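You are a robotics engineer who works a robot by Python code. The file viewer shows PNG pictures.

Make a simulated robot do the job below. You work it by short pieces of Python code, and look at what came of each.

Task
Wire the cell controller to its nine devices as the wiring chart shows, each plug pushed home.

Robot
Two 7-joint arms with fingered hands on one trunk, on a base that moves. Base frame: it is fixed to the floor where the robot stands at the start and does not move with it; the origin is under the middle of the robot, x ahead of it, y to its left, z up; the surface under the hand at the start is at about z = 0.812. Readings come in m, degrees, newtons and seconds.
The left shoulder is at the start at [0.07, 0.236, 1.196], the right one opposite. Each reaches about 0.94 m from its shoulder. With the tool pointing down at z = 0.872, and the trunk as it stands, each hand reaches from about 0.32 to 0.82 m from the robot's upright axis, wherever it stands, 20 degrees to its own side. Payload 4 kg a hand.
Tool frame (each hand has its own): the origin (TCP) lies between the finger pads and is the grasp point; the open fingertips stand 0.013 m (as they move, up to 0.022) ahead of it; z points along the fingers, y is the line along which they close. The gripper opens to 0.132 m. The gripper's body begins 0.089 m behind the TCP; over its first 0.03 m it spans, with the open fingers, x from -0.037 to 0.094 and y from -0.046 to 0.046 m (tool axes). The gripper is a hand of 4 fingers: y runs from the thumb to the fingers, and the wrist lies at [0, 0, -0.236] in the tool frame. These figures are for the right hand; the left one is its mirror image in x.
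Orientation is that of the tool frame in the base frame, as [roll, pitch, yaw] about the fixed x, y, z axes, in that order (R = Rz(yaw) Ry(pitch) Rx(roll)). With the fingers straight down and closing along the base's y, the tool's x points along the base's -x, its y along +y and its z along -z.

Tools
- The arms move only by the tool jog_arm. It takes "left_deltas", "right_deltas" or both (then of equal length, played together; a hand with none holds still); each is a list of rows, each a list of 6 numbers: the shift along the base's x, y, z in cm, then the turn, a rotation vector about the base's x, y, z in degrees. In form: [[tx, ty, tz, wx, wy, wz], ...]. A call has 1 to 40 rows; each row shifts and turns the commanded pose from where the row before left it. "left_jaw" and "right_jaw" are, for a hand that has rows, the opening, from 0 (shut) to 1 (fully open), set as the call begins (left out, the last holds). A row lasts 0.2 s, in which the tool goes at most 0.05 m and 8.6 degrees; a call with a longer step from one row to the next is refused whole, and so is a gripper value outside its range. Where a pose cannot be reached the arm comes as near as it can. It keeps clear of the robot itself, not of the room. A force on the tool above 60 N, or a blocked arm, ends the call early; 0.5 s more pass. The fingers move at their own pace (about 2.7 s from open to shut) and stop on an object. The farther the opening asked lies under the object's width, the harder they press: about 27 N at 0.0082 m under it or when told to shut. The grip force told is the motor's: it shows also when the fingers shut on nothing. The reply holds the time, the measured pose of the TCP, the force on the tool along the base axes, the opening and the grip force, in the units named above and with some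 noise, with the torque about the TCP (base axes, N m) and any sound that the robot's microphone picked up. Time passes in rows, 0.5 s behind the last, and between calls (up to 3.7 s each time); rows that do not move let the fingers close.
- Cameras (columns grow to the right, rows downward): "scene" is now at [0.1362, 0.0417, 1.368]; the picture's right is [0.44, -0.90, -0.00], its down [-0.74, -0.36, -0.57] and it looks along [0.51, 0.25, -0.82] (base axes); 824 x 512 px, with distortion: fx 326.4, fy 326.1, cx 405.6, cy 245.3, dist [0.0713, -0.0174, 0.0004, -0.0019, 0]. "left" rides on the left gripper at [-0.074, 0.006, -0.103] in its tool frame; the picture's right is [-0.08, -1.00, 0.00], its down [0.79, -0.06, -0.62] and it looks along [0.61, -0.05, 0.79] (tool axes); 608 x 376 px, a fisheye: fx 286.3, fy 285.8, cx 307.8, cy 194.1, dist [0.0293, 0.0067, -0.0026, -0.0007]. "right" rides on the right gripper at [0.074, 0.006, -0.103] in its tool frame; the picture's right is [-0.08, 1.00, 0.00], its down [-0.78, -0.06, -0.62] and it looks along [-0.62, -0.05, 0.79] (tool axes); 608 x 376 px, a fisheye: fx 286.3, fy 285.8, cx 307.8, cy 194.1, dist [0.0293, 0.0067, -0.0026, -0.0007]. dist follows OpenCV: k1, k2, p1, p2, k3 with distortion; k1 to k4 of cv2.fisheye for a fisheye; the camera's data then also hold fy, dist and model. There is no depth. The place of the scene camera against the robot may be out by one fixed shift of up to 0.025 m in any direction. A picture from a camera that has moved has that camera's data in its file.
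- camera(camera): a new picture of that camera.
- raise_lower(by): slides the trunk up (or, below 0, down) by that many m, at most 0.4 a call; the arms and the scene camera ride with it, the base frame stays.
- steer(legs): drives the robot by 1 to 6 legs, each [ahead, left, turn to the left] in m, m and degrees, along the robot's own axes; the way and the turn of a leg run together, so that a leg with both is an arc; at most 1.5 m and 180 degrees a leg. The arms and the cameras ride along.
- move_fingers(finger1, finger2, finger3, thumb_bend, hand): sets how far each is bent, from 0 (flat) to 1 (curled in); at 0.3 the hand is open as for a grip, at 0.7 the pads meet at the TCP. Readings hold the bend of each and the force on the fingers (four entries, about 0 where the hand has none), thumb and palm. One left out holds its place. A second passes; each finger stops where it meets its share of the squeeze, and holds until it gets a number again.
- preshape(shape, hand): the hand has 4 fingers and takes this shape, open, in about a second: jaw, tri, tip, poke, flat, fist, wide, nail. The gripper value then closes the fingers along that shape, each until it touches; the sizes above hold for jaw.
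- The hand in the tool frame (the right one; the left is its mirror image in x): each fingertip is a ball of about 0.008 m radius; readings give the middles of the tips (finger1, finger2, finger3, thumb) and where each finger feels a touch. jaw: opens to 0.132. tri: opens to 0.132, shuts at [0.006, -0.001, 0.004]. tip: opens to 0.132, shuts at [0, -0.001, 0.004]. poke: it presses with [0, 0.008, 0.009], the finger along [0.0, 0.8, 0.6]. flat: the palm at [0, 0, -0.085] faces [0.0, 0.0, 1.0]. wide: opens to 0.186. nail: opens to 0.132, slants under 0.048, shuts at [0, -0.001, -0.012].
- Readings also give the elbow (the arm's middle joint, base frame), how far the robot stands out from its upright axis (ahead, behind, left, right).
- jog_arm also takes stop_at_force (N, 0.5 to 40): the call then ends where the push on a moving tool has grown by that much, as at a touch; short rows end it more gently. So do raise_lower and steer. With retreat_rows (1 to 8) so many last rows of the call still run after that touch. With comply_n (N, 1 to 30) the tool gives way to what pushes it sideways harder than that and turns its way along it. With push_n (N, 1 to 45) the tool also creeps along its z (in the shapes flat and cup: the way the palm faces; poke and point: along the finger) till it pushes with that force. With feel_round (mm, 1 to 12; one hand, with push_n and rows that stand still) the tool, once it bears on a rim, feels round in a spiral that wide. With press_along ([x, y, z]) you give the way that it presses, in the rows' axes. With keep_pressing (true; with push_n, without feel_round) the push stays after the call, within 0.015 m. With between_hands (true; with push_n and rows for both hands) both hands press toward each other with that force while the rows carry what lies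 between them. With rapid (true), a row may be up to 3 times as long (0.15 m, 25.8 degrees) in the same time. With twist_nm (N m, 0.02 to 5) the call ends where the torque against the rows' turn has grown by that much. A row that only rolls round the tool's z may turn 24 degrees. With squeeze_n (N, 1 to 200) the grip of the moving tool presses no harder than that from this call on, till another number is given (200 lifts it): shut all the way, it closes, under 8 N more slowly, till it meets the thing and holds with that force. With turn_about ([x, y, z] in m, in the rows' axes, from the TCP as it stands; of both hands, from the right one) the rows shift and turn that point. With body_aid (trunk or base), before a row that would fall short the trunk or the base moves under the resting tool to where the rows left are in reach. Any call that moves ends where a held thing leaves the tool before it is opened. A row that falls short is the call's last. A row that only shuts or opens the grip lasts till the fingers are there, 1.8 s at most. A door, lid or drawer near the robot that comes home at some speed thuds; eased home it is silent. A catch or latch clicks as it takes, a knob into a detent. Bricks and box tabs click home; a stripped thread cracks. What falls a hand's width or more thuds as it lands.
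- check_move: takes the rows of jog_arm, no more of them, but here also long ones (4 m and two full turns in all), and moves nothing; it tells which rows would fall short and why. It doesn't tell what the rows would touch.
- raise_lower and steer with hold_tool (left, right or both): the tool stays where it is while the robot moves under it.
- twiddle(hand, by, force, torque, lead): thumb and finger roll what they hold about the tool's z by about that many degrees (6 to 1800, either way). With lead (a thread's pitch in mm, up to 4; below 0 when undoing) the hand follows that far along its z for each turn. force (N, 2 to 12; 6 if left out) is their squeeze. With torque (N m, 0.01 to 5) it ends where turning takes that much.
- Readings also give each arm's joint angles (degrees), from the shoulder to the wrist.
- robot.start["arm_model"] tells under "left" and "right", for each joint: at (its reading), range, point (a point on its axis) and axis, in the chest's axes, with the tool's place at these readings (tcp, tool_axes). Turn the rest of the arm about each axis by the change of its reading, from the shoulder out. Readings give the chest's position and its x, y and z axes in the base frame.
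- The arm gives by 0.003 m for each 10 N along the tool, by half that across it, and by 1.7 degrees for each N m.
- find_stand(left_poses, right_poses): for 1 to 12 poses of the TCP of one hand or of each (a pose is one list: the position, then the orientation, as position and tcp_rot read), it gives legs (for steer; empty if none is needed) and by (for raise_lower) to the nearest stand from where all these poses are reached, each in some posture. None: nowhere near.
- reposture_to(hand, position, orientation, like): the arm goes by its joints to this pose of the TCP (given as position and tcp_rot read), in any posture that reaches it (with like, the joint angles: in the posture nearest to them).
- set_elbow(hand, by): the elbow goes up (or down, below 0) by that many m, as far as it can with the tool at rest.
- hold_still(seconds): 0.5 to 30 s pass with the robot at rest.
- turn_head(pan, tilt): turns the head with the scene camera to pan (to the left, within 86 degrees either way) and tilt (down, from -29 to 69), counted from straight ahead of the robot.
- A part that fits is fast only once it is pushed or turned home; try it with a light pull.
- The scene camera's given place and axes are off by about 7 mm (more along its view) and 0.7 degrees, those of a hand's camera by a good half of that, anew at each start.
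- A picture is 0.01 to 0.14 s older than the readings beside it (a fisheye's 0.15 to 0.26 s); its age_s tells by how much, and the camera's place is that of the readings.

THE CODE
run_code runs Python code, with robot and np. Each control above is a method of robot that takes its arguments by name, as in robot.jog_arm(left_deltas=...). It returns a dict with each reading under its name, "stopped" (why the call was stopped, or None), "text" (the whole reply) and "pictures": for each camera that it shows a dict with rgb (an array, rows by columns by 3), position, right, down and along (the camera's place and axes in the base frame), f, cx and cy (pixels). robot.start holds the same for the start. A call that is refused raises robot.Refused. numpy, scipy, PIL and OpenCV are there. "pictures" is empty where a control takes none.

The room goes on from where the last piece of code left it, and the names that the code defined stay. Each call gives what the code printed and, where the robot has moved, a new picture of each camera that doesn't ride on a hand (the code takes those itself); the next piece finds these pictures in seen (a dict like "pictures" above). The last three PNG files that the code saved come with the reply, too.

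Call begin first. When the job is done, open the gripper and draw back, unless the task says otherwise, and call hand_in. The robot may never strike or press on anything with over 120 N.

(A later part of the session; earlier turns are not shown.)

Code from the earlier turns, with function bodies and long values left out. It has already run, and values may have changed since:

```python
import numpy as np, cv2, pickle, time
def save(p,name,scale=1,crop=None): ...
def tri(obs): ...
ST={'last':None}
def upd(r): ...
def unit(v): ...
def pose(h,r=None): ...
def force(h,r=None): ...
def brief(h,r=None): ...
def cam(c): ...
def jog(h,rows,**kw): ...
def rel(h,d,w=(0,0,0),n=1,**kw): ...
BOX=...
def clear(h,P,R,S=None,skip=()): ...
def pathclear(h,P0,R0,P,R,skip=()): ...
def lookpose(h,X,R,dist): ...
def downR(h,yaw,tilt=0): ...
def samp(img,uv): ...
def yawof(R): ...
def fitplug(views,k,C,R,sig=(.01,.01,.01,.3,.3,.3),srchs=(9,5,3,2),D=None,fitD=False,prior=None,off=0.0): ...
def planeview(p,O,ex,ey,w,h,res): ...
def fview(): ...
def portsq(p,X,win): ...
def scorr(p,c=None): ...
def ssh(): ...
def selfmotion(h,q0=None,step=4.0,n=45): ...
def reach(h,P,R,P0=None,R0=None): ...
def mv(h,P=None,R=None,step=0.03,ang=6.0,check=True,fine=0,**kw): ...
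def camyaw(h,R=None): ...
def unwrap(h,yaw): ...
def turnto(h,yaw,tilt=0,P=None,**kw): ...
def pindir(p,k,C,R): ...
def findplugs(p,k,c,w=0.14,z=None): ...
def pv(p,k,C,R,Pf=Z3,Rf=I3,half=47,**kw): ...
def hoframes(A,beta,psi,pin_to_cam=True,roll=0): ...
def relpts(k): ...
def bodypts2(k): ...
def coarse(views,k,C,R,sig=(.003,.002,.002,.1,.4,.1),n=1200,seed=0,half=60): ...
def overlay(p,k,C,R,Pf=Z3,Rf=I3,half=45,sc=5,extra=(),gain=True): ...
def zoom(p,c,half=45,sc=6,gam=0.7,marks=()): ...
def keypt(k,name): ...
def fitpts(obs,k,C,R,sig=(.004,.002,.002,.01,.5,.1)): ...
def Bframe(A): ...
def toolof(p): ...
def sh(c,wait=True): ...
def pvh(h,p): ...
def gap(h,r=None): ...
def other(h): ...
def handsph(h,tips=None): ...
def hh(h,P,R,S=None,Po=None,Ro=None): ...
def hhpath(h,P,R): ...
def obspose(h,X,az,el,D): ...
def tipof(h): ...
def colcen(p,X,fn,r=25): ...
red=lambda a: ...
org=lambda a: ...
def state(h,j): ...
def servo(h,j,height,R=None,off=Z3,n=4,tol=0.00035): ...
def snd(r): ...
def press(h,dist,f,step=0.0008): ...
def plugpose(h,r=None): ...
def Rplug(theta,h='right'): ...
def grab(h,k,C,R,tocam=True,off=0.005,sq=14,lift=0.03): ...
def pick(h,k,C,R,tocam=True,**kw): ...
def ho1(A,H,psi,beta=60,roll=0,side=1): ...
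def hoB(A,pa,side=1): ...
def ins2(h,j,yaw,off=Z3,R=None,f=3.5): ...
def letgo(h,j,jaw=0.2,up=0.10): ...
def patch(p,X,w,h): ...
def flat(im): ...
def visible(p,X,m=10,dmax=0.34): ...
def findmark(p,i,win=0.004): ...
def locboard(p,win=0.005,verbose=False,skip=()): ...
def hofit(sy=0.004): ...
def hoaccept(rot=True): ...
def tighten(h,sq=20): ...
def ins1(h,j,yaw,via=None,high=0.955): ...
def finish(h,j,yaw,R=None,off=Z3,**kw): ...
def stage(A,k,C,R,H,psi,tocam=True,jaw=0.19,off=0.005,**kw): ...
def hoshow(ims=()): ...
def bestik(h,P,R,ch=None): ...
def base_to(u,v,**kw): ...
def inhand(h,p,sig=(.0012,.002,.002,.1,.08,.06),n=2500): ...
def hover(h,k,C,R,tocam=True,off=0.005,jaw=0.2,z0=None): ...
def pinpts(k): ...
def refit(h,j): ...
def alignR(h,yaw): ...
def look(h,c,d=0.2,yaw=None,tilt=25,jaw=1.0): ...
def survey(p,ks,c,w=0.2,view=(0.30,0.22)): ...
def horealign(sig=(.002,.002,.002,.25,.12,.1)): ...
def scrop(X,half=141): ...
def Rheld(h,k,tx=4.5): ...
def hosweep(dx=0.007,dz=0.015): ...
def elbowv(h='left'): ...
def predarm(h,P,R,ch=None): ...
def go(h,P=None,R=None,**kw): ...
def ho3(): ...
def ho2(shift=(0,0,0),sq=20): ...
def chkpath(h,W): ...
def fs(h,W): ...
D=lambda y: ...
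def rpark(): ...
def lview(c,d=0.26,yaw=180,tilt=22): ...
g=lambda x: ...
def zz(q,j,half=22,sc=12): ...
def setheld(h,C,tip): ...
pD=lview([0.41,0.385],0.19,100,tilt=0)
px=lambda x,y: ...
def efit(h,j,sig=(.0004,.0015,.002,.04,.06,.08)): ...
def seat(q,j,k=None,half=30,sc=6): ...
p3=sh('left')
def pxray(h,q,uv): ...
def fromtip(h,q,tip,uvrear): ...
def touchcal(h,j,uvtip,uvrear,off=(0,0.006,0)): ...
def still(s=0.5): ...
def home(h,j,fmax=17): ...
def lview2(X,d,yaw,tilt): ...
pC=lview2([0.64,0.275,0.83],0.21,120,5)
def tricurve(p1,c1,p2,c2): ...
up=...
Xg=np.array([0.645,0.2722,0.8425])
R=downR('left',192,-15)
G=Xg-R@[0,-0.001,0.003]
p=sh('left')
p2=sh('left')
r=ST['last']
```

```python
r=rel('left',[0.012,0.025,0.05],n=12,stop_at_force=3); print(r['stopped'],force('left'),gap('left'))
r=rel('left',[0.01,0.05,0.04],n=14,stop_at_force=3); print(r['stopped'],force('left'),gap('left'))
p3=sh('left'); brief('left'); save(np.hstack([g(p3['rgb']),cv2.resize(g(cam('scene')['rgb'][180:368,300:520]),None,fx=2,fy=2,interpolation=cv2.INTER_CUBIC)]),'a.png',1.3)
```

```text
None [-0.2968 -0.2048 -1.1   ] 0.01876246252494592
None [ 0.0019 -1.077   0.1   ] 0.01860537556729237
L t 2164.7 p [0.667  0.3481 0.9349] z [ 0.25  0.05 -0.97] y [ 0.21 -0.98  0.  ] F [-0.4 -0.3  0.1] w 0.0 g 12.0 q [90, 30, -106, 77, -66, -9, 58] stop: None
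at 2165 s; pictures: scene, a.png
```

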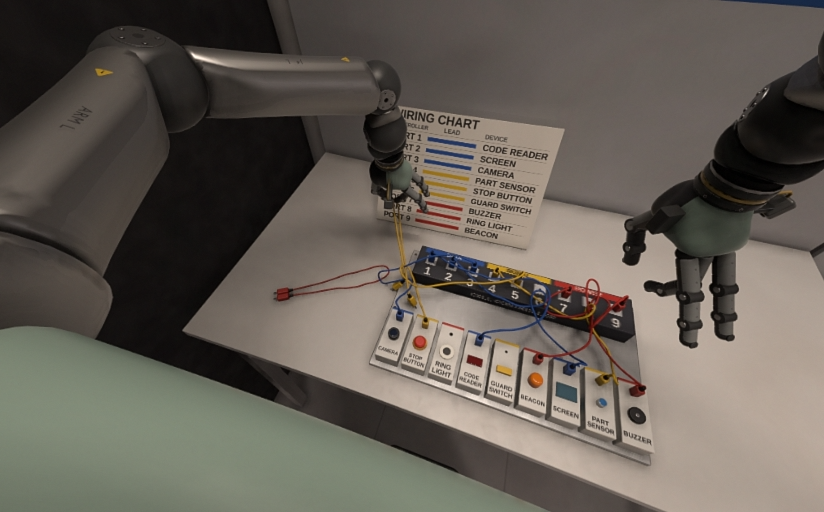

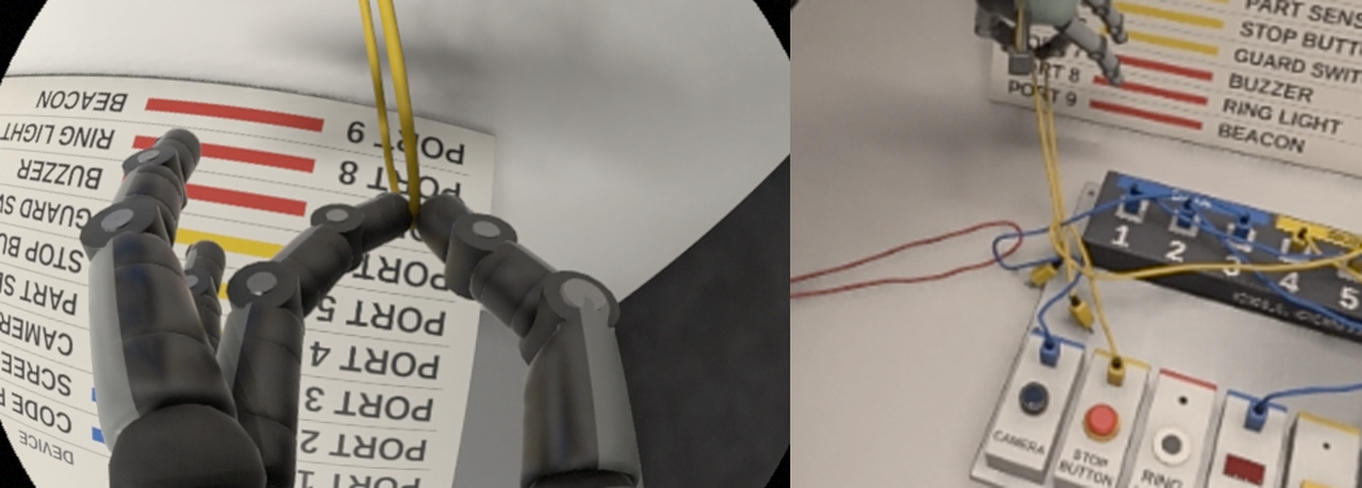

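```python
R=downR('right',-100,-12); P=lookpose('right',[0.52,0.30,0.87],R,0.30); print(P,hhpath('right',P,R))
go('right',P,R,jaw=1.0); jog('right',[[0]*6]*3); a=sh('right')
r=rel('left',[0.015,0.05,0.035],n=14,stop_at_force=3); print(r['stopped'],force('left'),gap('left')); b=sh('right'); print(force('left'))
save(np.hstack([zoom(a,[304,188],110,3),zoom(b,[304,188],110,3)]),'a.png')
```

```text
[0.488  0.1679 0.9774] 0.13728260338880885
None [-0.9102  0.1469 -0.8   ] 0.01860537556729237
[-0.295  -0.1194  0.14  ]
at 2173 s; pictures: scene, a.png
```

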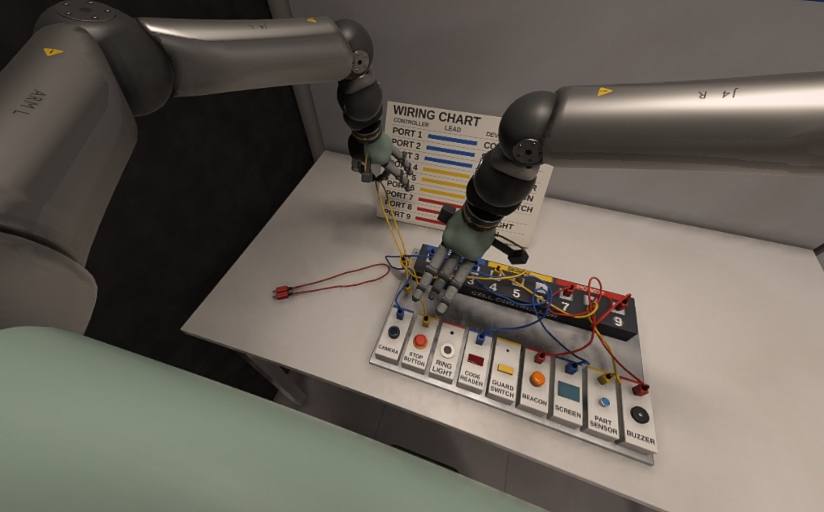

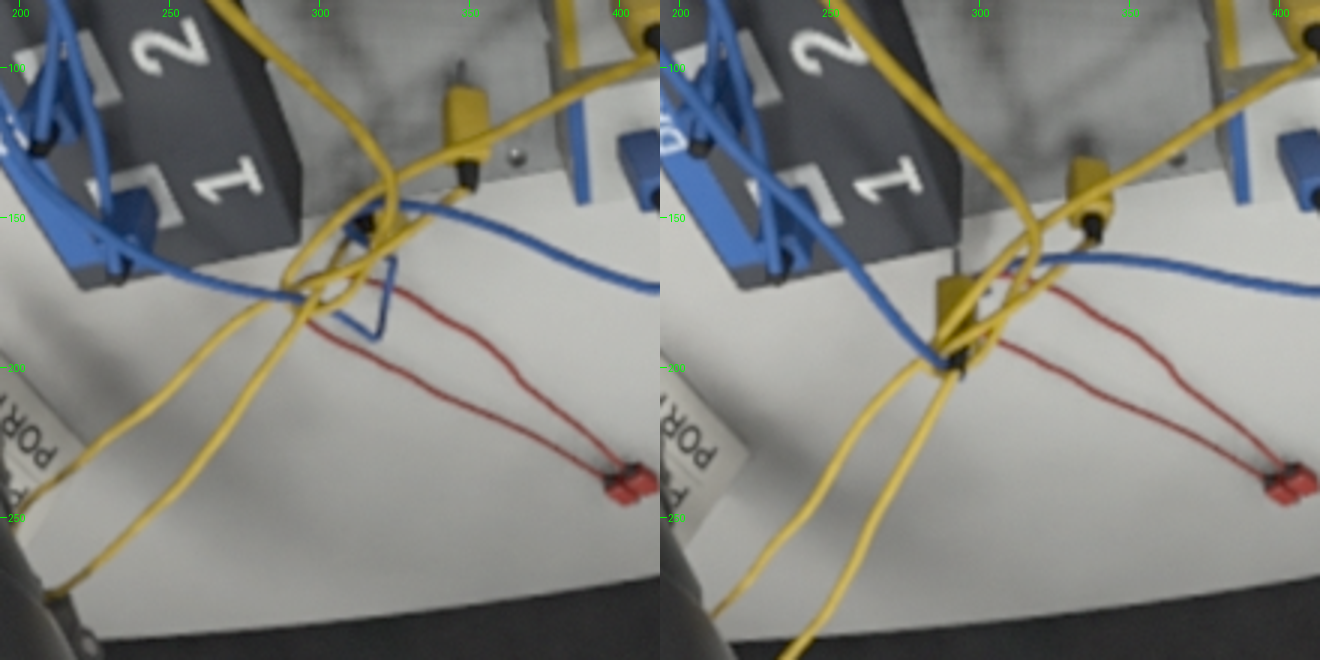

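```python
ims=[]
for d in ([0.012,0.04,0.02],[0.008,0.035,0.02]):
    r=rel('left',d,n=12,stop_at_force=2.5); b=sh('right'); print(r['stopped'],force('left'),gap('left'),pose('left')[0],elbowv(),snd(r)); ims.append(zoom(b,[304,198],110,3))
    if r['stopped']: break
save(np.hstack(ims),'a.png')
```

```text
stopped in row 8 (left hand): the force on the tool changed by as much as was asked; the commanded pose now lies on the row's line, as far along as the tool got [-1.8387 -0.8612 -0.53  ] 0.01860537556729237 [0.6874 0.4174 0.9816] 0.5359856481476934 []
at 2177 s; pictures: scene, a.png
```

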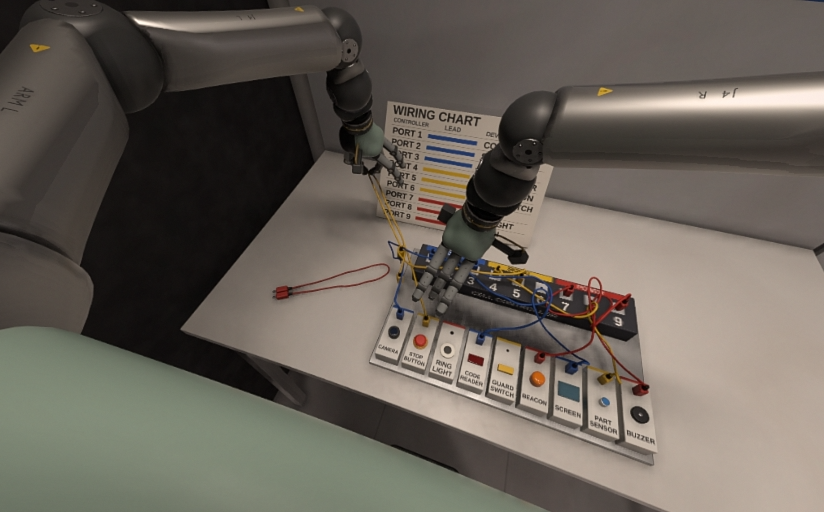

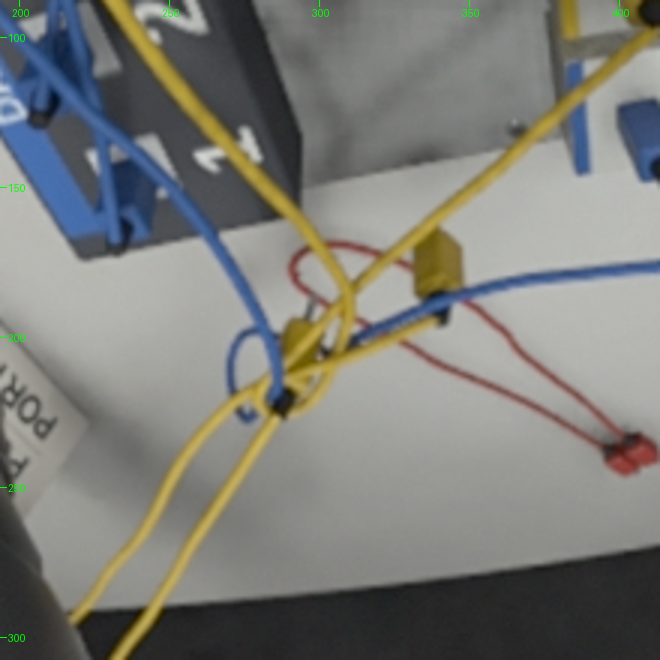

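```python
K,res=tri([(b,[290,215]),(cam('scene'),[402,251])]); print(K,res)
ims=[]
for yaw,tilt in ((-100,-15),(-160,-15)):
    R=downR('right',yaw,tilt); P=lookpose('right',K,R,0.19); print(P,hhpath('right',P,R),clear('right',P,R))
    go('right',P,R,step=0.015); c=sh('right'); ims.append(c)
save(np.hstack([zoom(c,K,80,4) for c in ims]),'a.png'); KV=ims; print(force('left'))
```

```text
[0.5503 0.2953 0.9009] [array([-6.5,  6.7]), array([-0.2,  4.3])]
[0.5378 0.2433 0.9348] 0.11660022404248085 (0.0401, 'cplugs', [-0.0, -0.077, 0.004])
[0.499  0.2801 0.9348] 0.09593793392673958 (0.0429, 'cplugs', [-0.0, -0.077, 0.004])
[-1.6075 -1.416  -0.46  ]
at 2183 s; pictures: scene, a.png
```

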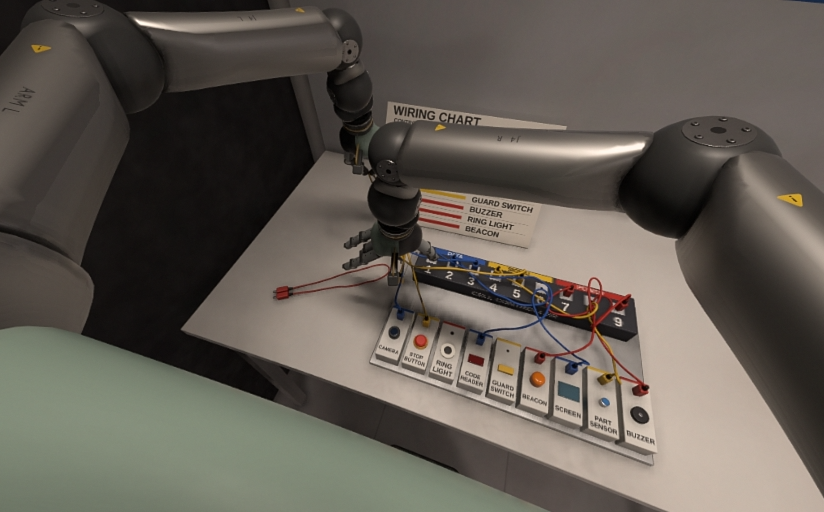

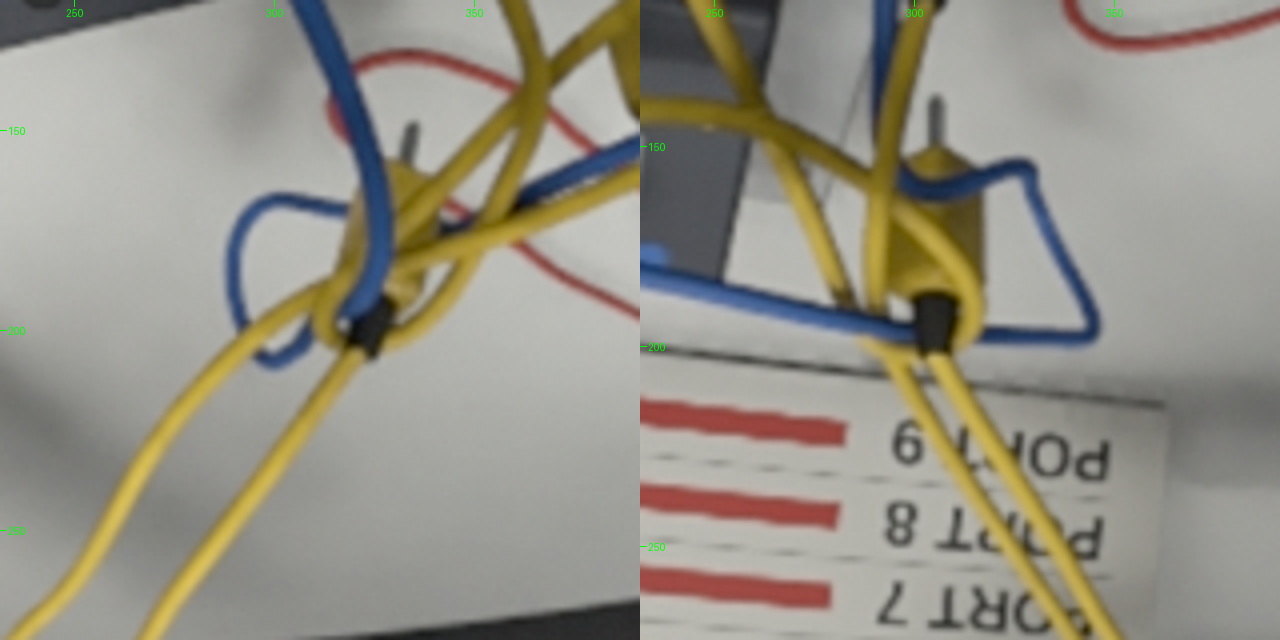

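```python
K=np.array([0.555,0.30,0.90])
R=downR('right',-100,-25); P=lookpose('right',K+[0,0,0.02],R,0.33); print(P); go('right',[0.48,0.22,0.99],step=0.015); go('right',P,R,step=0.02)
RL=downR('left',192,0)
for T in ([0.645,0.385,1.02],[0.60,0.35,1.075]):
    print(hhpath('left',T,RL)); go('left',T,RL,step=0.008); print(force('left'))
a=sh('right'); print(force('left'))
r=rel('left',[-0.01,-0.005,0.06],n=15,stop_at_force=2.5); b=sh('right'); print(r['stopped'],force('left'),pose('left')[0],elbowv(),snd(r))
save(np.hstack([zoom(a,[304,198],110,3),zoom(b,[304,198],110,3)]),'a.png')
```

```text
[0.5134 0.1215 1.0077]
0.18815474339202815
[-0.7983 -0.1128 -0.4   ]
0.1598835244440341
[-0.5395  0.5376  0.1   ]
[-0.0502  0.0092 -0.5   ]
None [-0.2079 -0.0357 -0.63  ] [0.5892 0.3438 1.1357] 0.4935543396644699 []
at 2198 s; pictures: scene, a.png
```

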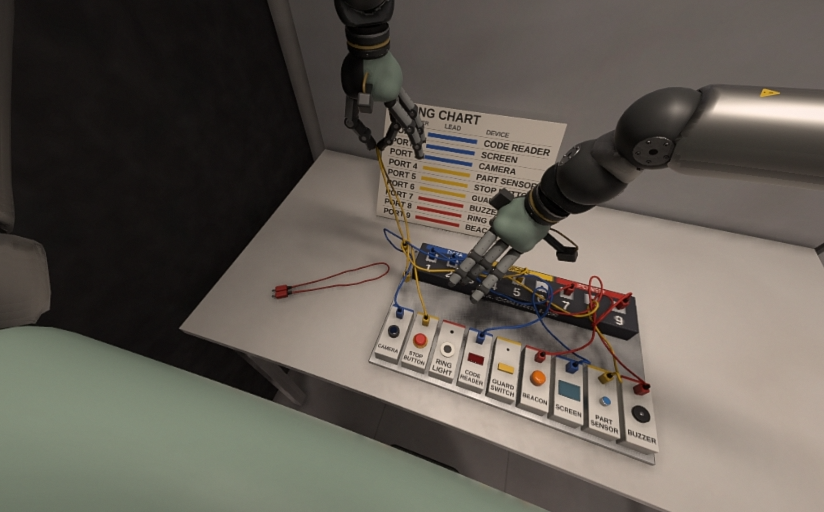

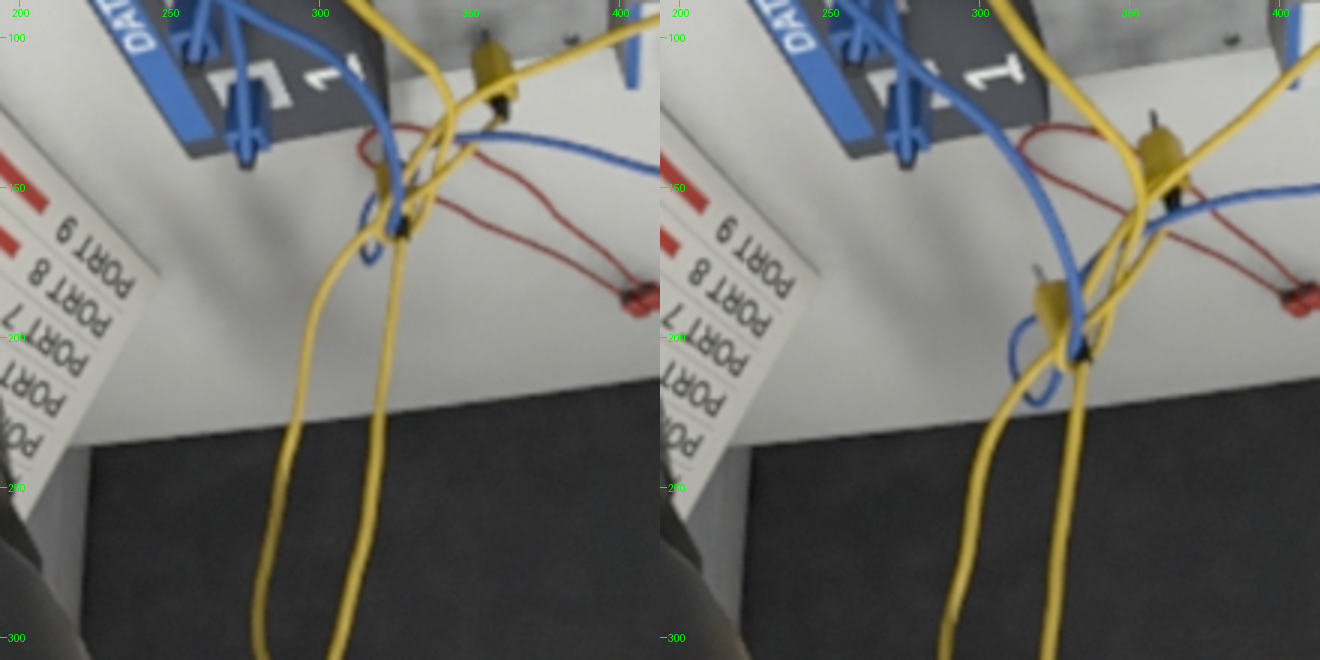

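```python
ims=[]
for i in range(3):
    r=rel('left',[-0.008,-0.004,0.025],n=10,stop_at_force=3); b=sh('right'); print(bool(r['stopped']),force('left').round(1),pose('left')[0],elbowv().round(3),snd(r)); ims.append(zoom(b,[340,215],75,3))
    if r['stopped'] or np.linalg.norm(force('left'))>2.5: break
save(np.hstack(ims),'a.png'); save(g(b['rgb']),'b.png',1.5)
```

```text
False [ 0.3 -0.  -0.8] [0.5823 0.3402 1.1599] 0.489 []
False [-0.9 -1.3 -2.6] [0.572  0.3358 1.1848] 0.487 []
at 2204 s; pictures: scene, a.png, b.png
```

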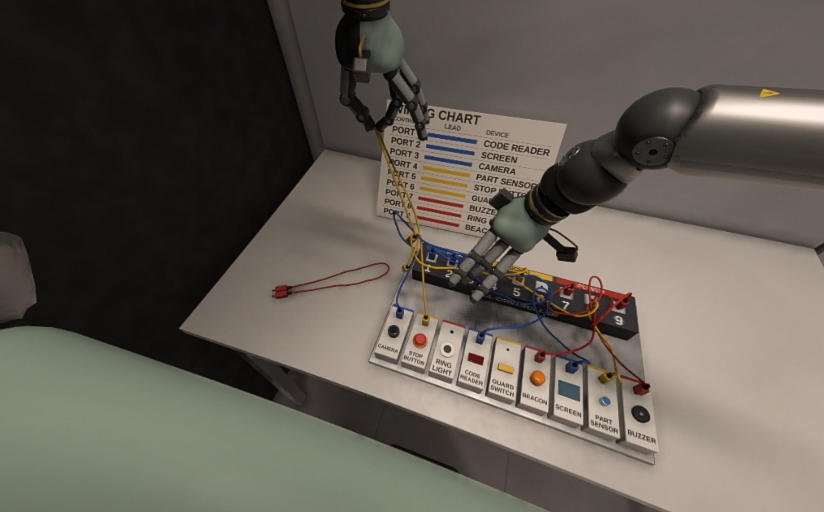

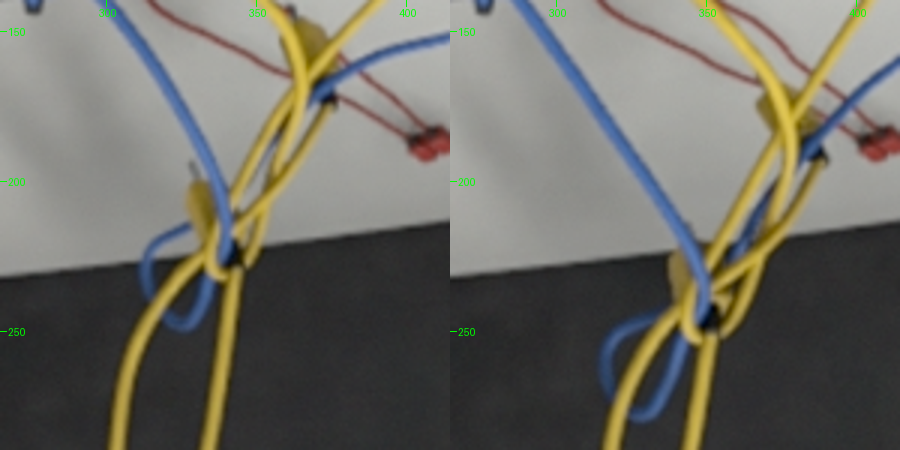

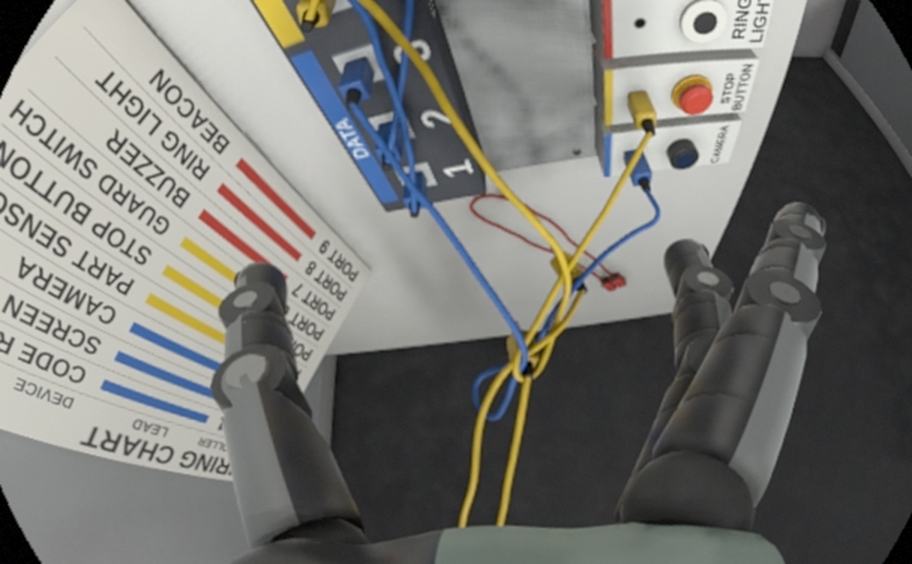

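```python
rel('left',[0.008,0.004,-0.04],n=8)
for T in ([0.62,0.40,1.06],[0.645,0.46,0.95],[0.65,0.47,0.87]):
    d=np.array(T)-pose('left')[0]; assert pathclear('left',*pose('left'),np.array(T),pose('left')[1])[0]>0.01
    r=rel('left',d,n=int(np.linalg.norm(d)/0.005)+1,stop_at_force=2.5); print(bool(r['stopped']),force('left').round(1),pose('left')[0],elbowv().round(3))
    if r['stopped']: break
R=downR('right',-100,-8); P=lookpose('right',[0.53,0.33,0.83],R,0.30); go('right',P,R,step=0.02); b=sh('right'); print(P,force('left'))
save(g(b['rgb']),'a.png',2.0)
```

```text
False [-0.2  0.5 -1. ] [0.6204 0.4004 1.0585] 0.506
False [-1.4 -2.  -1.2] [0.6457 0.4603 0.9492] 0.518
False [-1.1 -2.9  0. ] [0.6493 0.4683 0.8711] 0.502
[0.4994 0.2056 0.9466] [-1.8767 -2.4712 -0.12  ]
at 2224 s; pictures: scene, a.png
```

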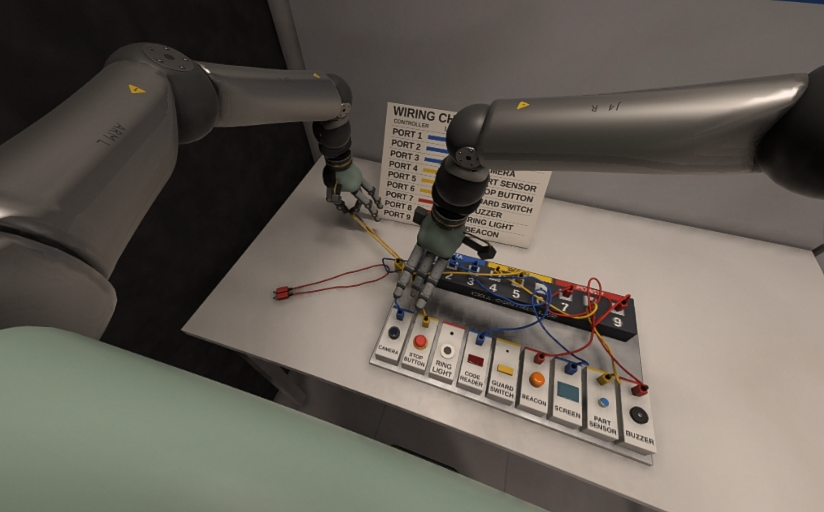

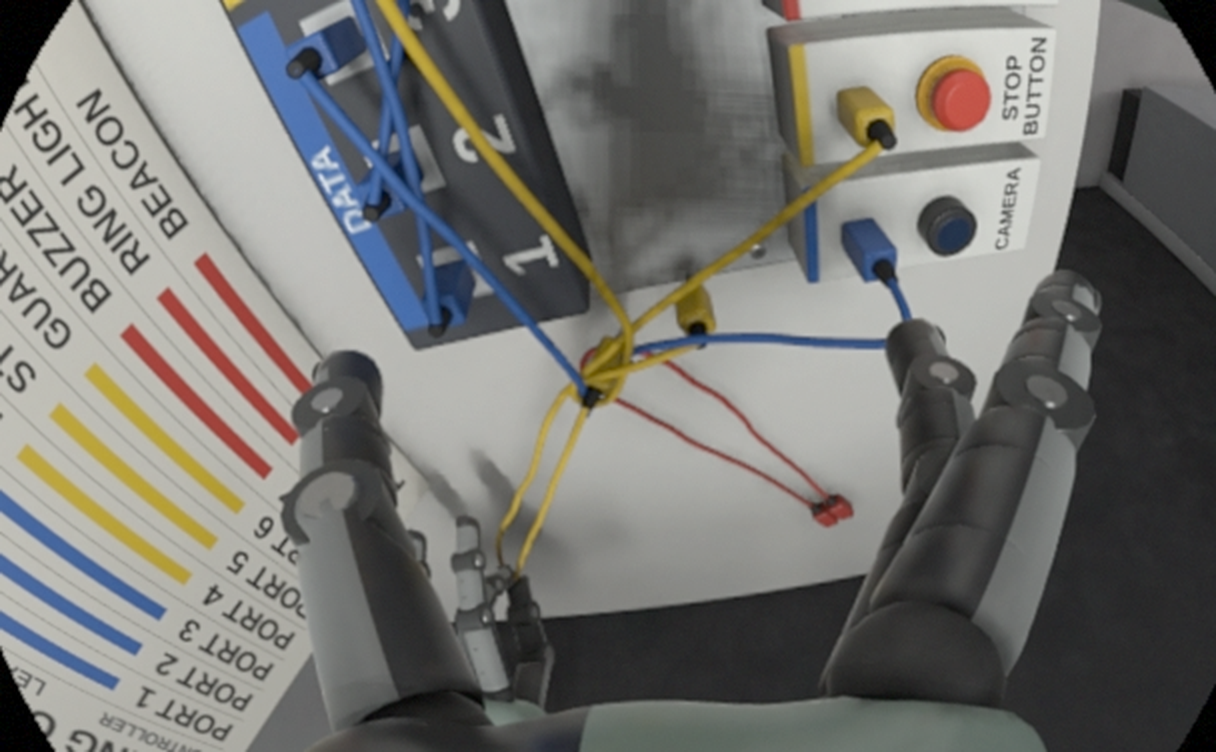

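```python
ims=[]
for T in ([0.635,0.43,0.85],[0.62,0.39,0.84],[0.61,0.355,0.835]):
    go('left',T,step=0.006,mind=0.008); b=sh('right'); print(force('left').round(1)); ims.append(zoom(b,[320,185],75,3))
save(np.hstack(ims),'a.png')
```

```text
[0.4 0.4 0.4]
[0.4 0.1 0.1]
[-0.3  0.  -0.1]
at 2232 s; pictures: scene, a.png
```

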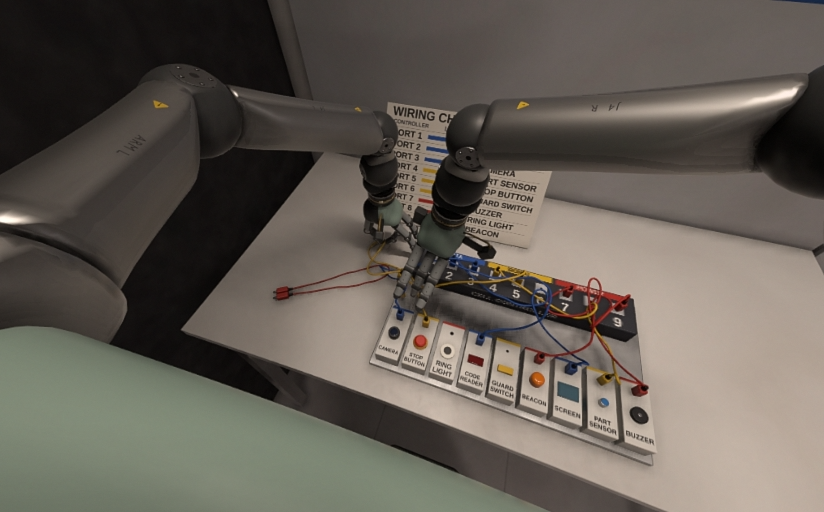

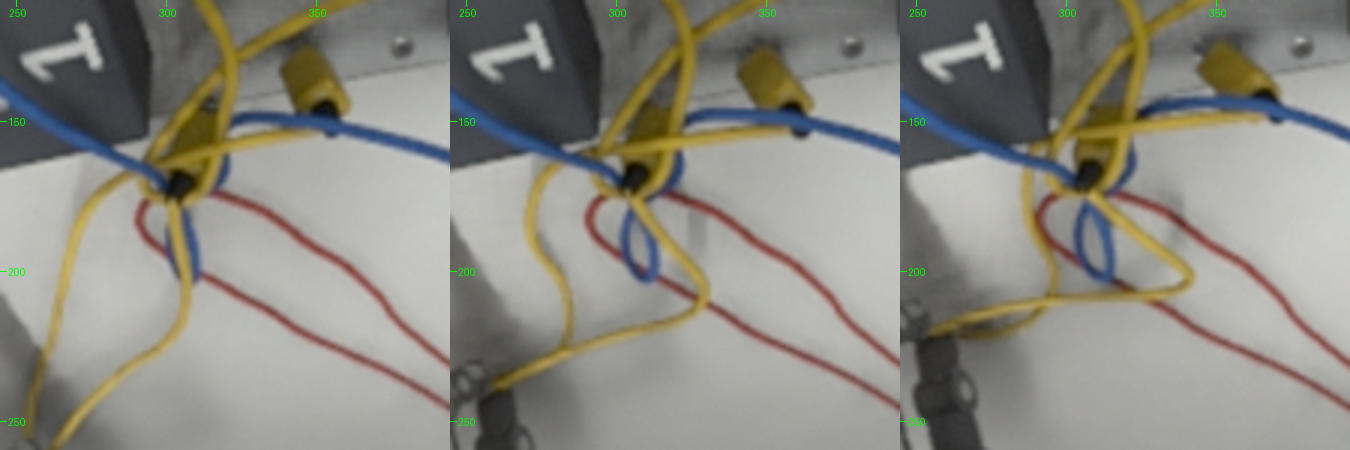

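```python
go('left',[0.63,0.42,0.822],step=0.008,mind=0.004); jog('left',[[0]*6]*5,jaw=0.2); rel('left',[0,0.0,0.10],n=8)
pR=sh('right'); go('right',[0.48,0.12,1.05],step=0.02); turnto('right',-60,0,[0.48,-0.10,1.10],jaw=0.25)
pA=lview2([0.53,0.32,0.84],0.21,180,10)
pB=lview2([0.53,0.30,0.84],0.21,95,-20)
save(g(pA['rgb']),'a.png',2.0); save(g(pB['rgb']),'b.png',2.0)
```

```text
elbow 0.518 [0.487 0.316 0.911]
elbow 0.616 [0.519 0.372 0.88 ]
at 2252 s; pictures: scene, a.png, b.png
```

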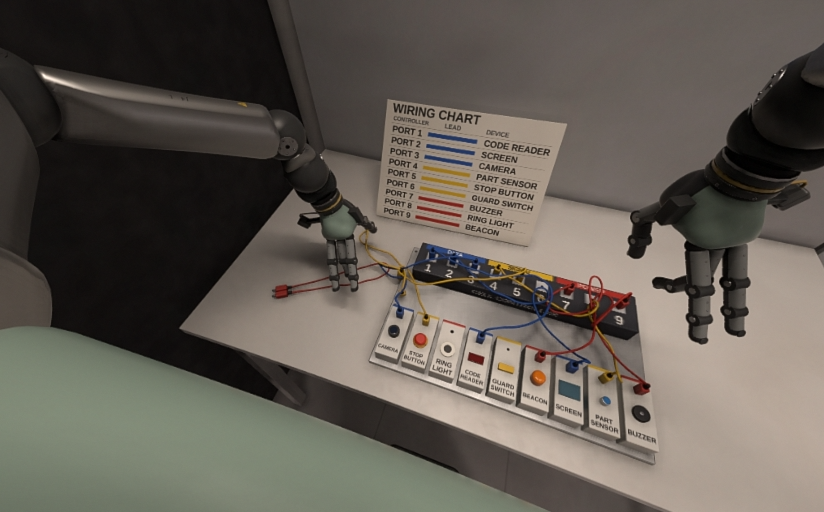

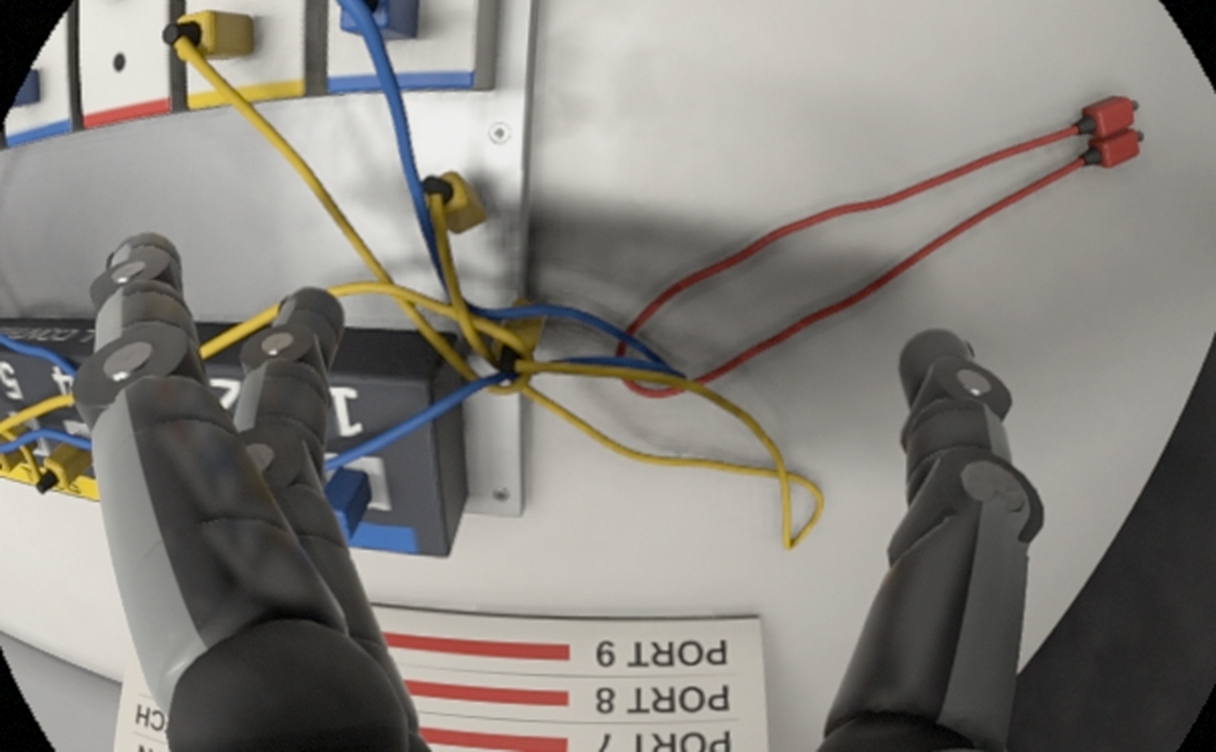

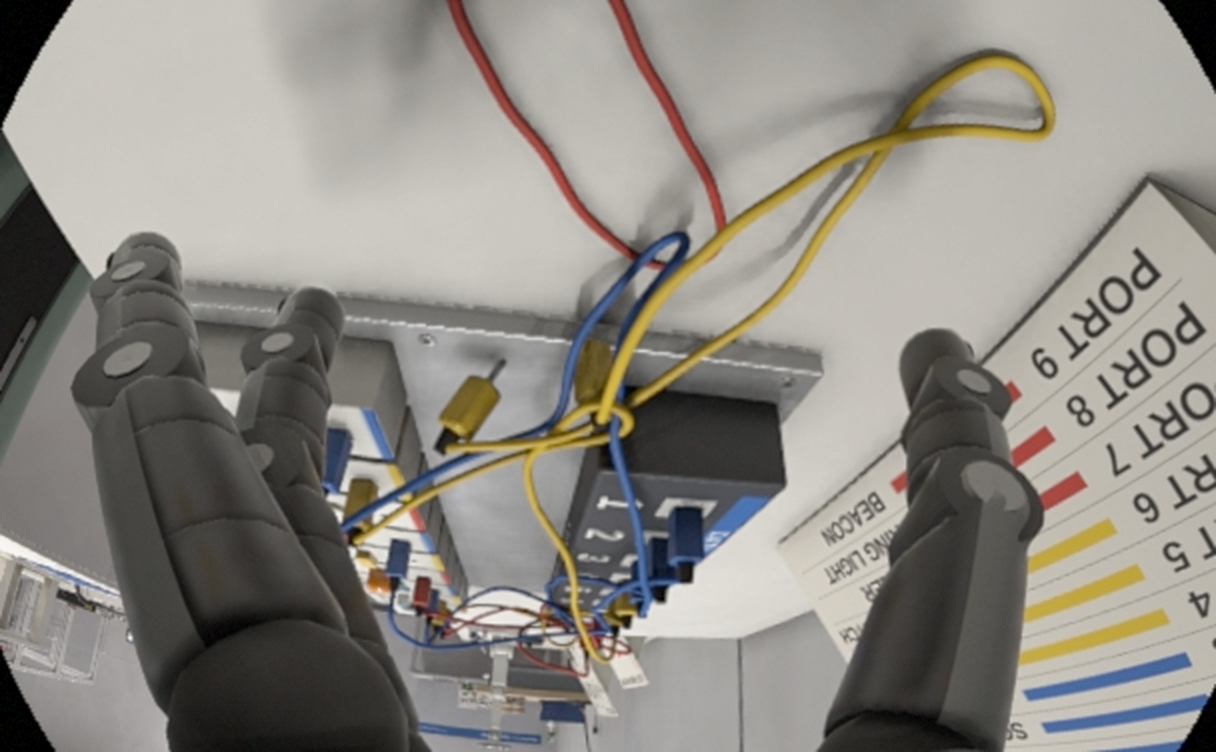

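```python
X,res=tri([(pA,[253,183]),(pB,[299,210])]); print(X,res)
save(np.hstack([zoom(pA,[250,160],60,5),zoom(pB,[280,205],60,5),zoom(pR,X,60,5)]),'a.png',0.9)
```

```text
[0.523  0.2801 0.8481] [array([ 0.1, -0.4]), array([0.3, 0.2])]
at 2252 s; pictures: a.png
```

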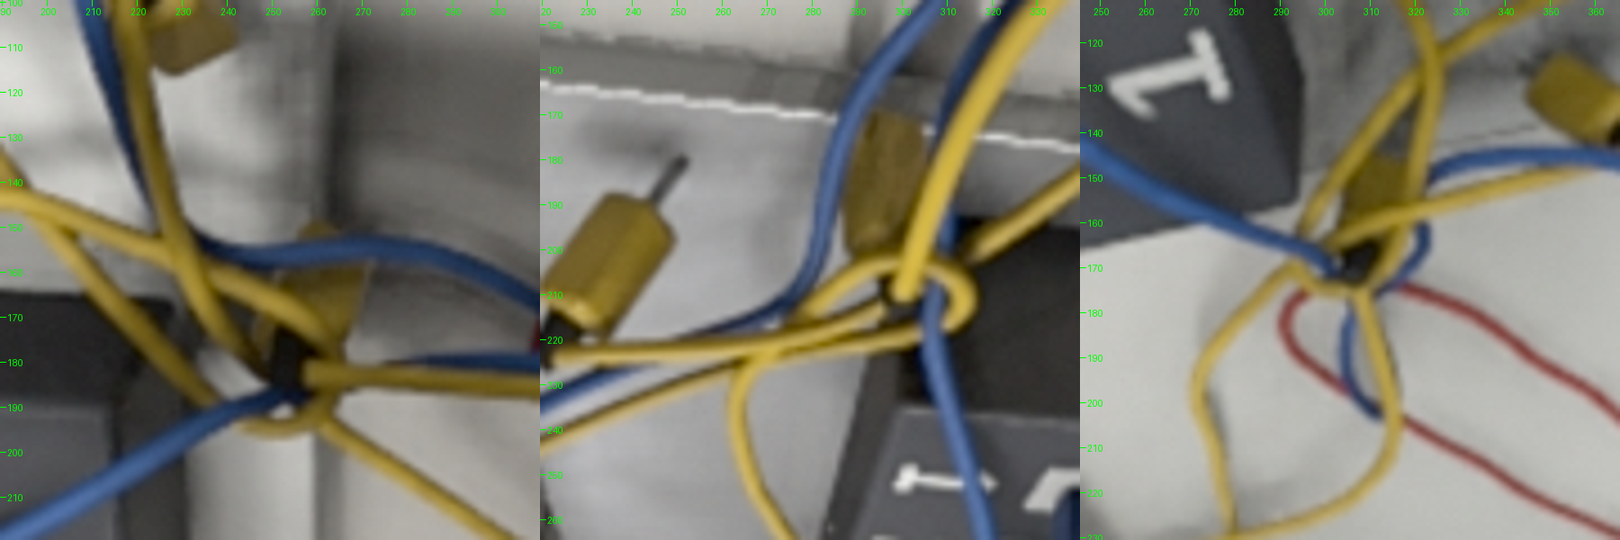

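```python
go('left',[0.50,0.38,0.93]); pC=lview2([0.515,0.29,0.83],0.20,140,-18)
save(g(pC['rgb']),'a.png',2.0); save(zoom(pC,[0.505,0.28,0.835],70,6),'b.png')
```

```text
Traceback (most recent call last):
  File "code202", line 1, in <module>
    go('left',[0.50,0.38,0.93]); pC=lview2([0.515,0.29,0.83],0.20,140,-18)
                                    ~~~~~~^^^^^^^^^^^^^^^^^^^^^^^^^^^^^^^^
  File "code186", line 3, in lview2
    R=downR('left',yaw,tilt); P=lookpose('left',X,R,d); turnto('left',yaw,tilt,P,jaw=1.0); jog('left',[[0]*6]*3); p=sh('left'); print('elbow',elbowv().round(3),P.round(3)); return p
                                                        ~~~~~~^^^^^^^^^^^^^^^^^^^^^^^^^^^
RuntimeError: too close (-0.0082, 'dplugs', [0.023, 0.102, -0.012])
at 2254 s; pictures: scene
```

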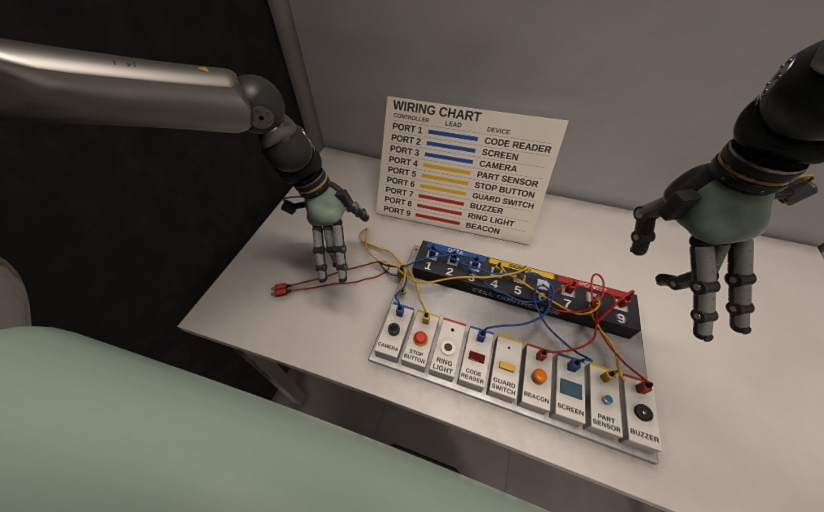

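```python
pC=lview2([0.515,0.29,0.83],0.255,135,-22)
pD=lview2([0.515,0.29,0.83],0.20,55,-20)
save(np.hstack([zoom(pC,[0.505,0.28,0.835],55,6),zoom(pD,[0.505,0.28,0.835],66,5)]),'a.png')
```

```text
Traceback (most recent call last):
  File "code203", line 1, in <module>
    pC=lview2([0.515,0.29,0.83],0.255,135,-22)
  File "code186", line 3, in lview2
    R=downR('left',yaw,tilt); P=lookpose('left',X,R,d); turnto('left',yaw,tilt,P,jaw=1.0); jog('left',[[0]*6]*3); p=sh('left'); print('elbow',elbowv().round(3),P.round(3)); return p
                                                        ~~~~~~^^^^^^^^^^^^^^^^^^^^^^^^^^^
RuntimeError: elbow near wall 0.670
at 2254 s; pictures: none, as the robot has not moved
```

```python
go('left',[0.50,0.43,0.97],downR('left',110,0)); base_to(0.02,0.03); upd(robot.turn_head(pan=28,tilt=52))
pC=lview2([0.515,0.29,0.83],0.255,135,-22)
pD=lview2([0.515,0.29,0.83],0.20,55,-20)
save(np.hstack([zoom(pC,[0.505,0.28,0.835],55,6),zoom(pD,[0.505,0.28,0.835],66,5)]),'a.png')
```

```text
base [0.019 0.028 1.314] [0.0024, 0.0326, 22.1] None []
elbow 0.609 [0.43  0.366 0.89 ]
elbow 0.481 [0.549 0.345 0.864]
at 2267 s; pictures: scene, a.png
```

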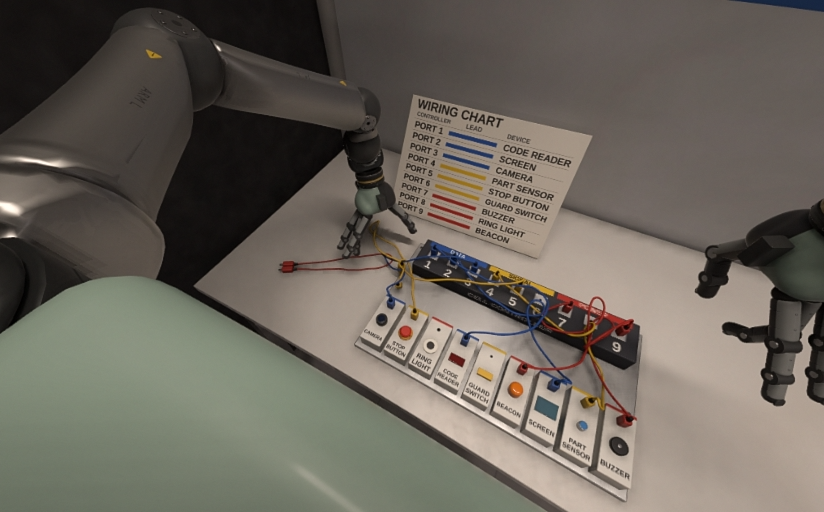

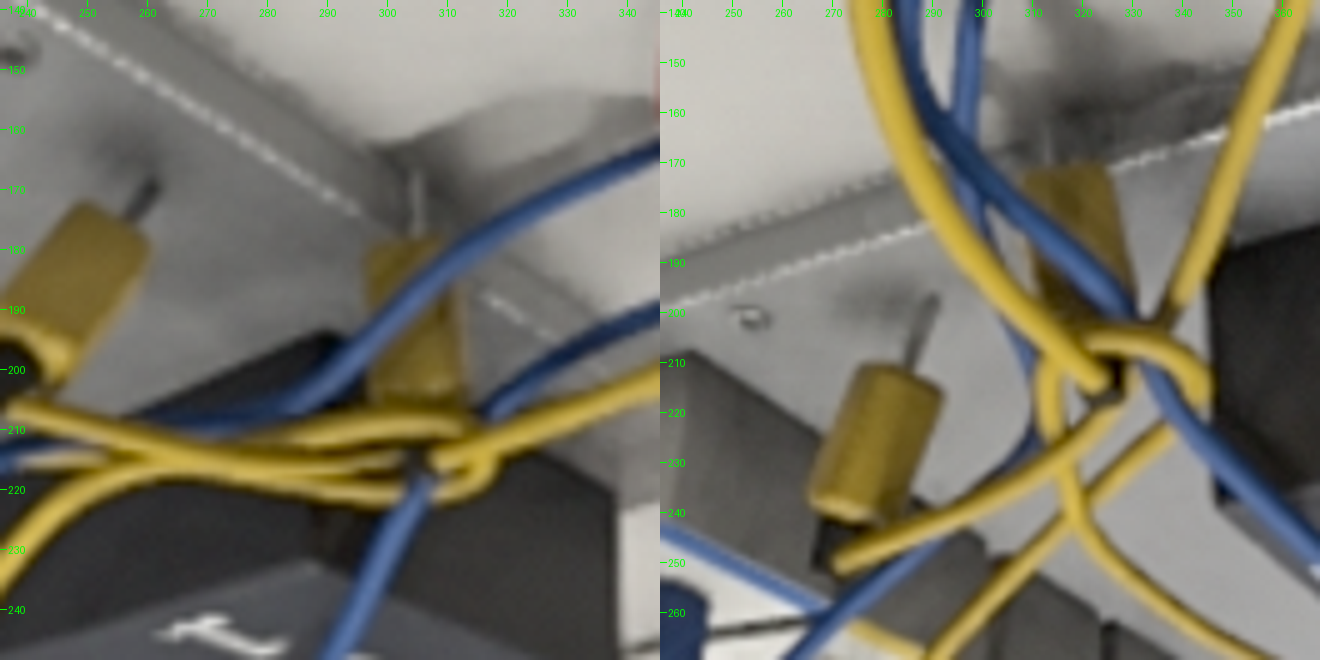

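```python
def T3(*a): X,res=tri(a); print(X.round(4),np.abs(res).max()); return X
Xt=T3((pC,[305,167]),(pD,[312.5,162])); Xe=T3((pC,[304.5,216]),(pD,[324.5,215]),(pB,[299,210]),(pA,[253,183]))
Yt=T3((pC,[261.5,168.5]),(pD,[290,196.5]),(pB,[251.5,179.5])); Ye=T3((pC,[235.5,206]),(pD,[271,249.5]),(pB,[221,224]),(pA,[217,94]))
print('L2'); L2=tricurve(pC,[[345,163],[325,172],[310,182],[300,192],[290,202],[275,208]],pD,[[297,138],[296,160],[298,178],[304,194],[310,212],[308,227],[295,240],[275,258]])
print('L1'); L1=tricurve(pC,[[345,191],[330,198],[318,207]],pD,[[285,138],[287,155],[297,170],[312,183],[326,196],[336,216]])
print(unit(Xt-Xe),np.linalg.norm(Xt-Xe),unit(Yt-Ye),np.linalg.norm(Yt-Ye))
```

```text
[0.5152 0.2853 0.8034] 0.9
[0.5229 0.2801 0.8483] 0.5
[0.4818 0.2637 0.8134] 0.7
[0.463  0.2594 0.8566] 1.8
L2
[345, 163] [0.5246 0.3224 0.8118] [array([-1.3,  2. ]), array([-1.4, -3. ])]
[325, 172] [0.5164 0.3082 0.8175] [array([ 0. , -0.1]), array([0. , 0.1])]
[310, 182] [0.5111 0.2958 0.8255] [array([-0. ,  0.1]), array([-0. , -0.1])]
[300, 192] [0.51   0.2857 0.8321] [array([ 0.1, -0.1]), array([0.1, 0.1])]
[290, 202] [0.5085 0.2755 0.8393] [array([-0.,  0.]), array([-0., -0.])]
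[275, 208] [0.5013 0.2647 0.8446] [array([ 0., -0.]), array([0., 0.])]
L1
[345, 191] [0.5257 0.3216 0.8374] [array([-0.,  0.]), array([-0. , -0.1])]
[330, 198] [0.5266 0.3054 0.8379] [array([-0. ,  0.1]), array([-0. , -0.1])]
[318, 207] [0.5292 0.2901 0.8405] [array([ 0., -0.]), array([0., 0.])]
[-0.1693  0.1139 -0.979 ] 0.045879407960064796 [ 0.3969  0.0923 -0.9132] 0.047273116399881264
at 2267 s; pictures: none, as the robot has not moved
```

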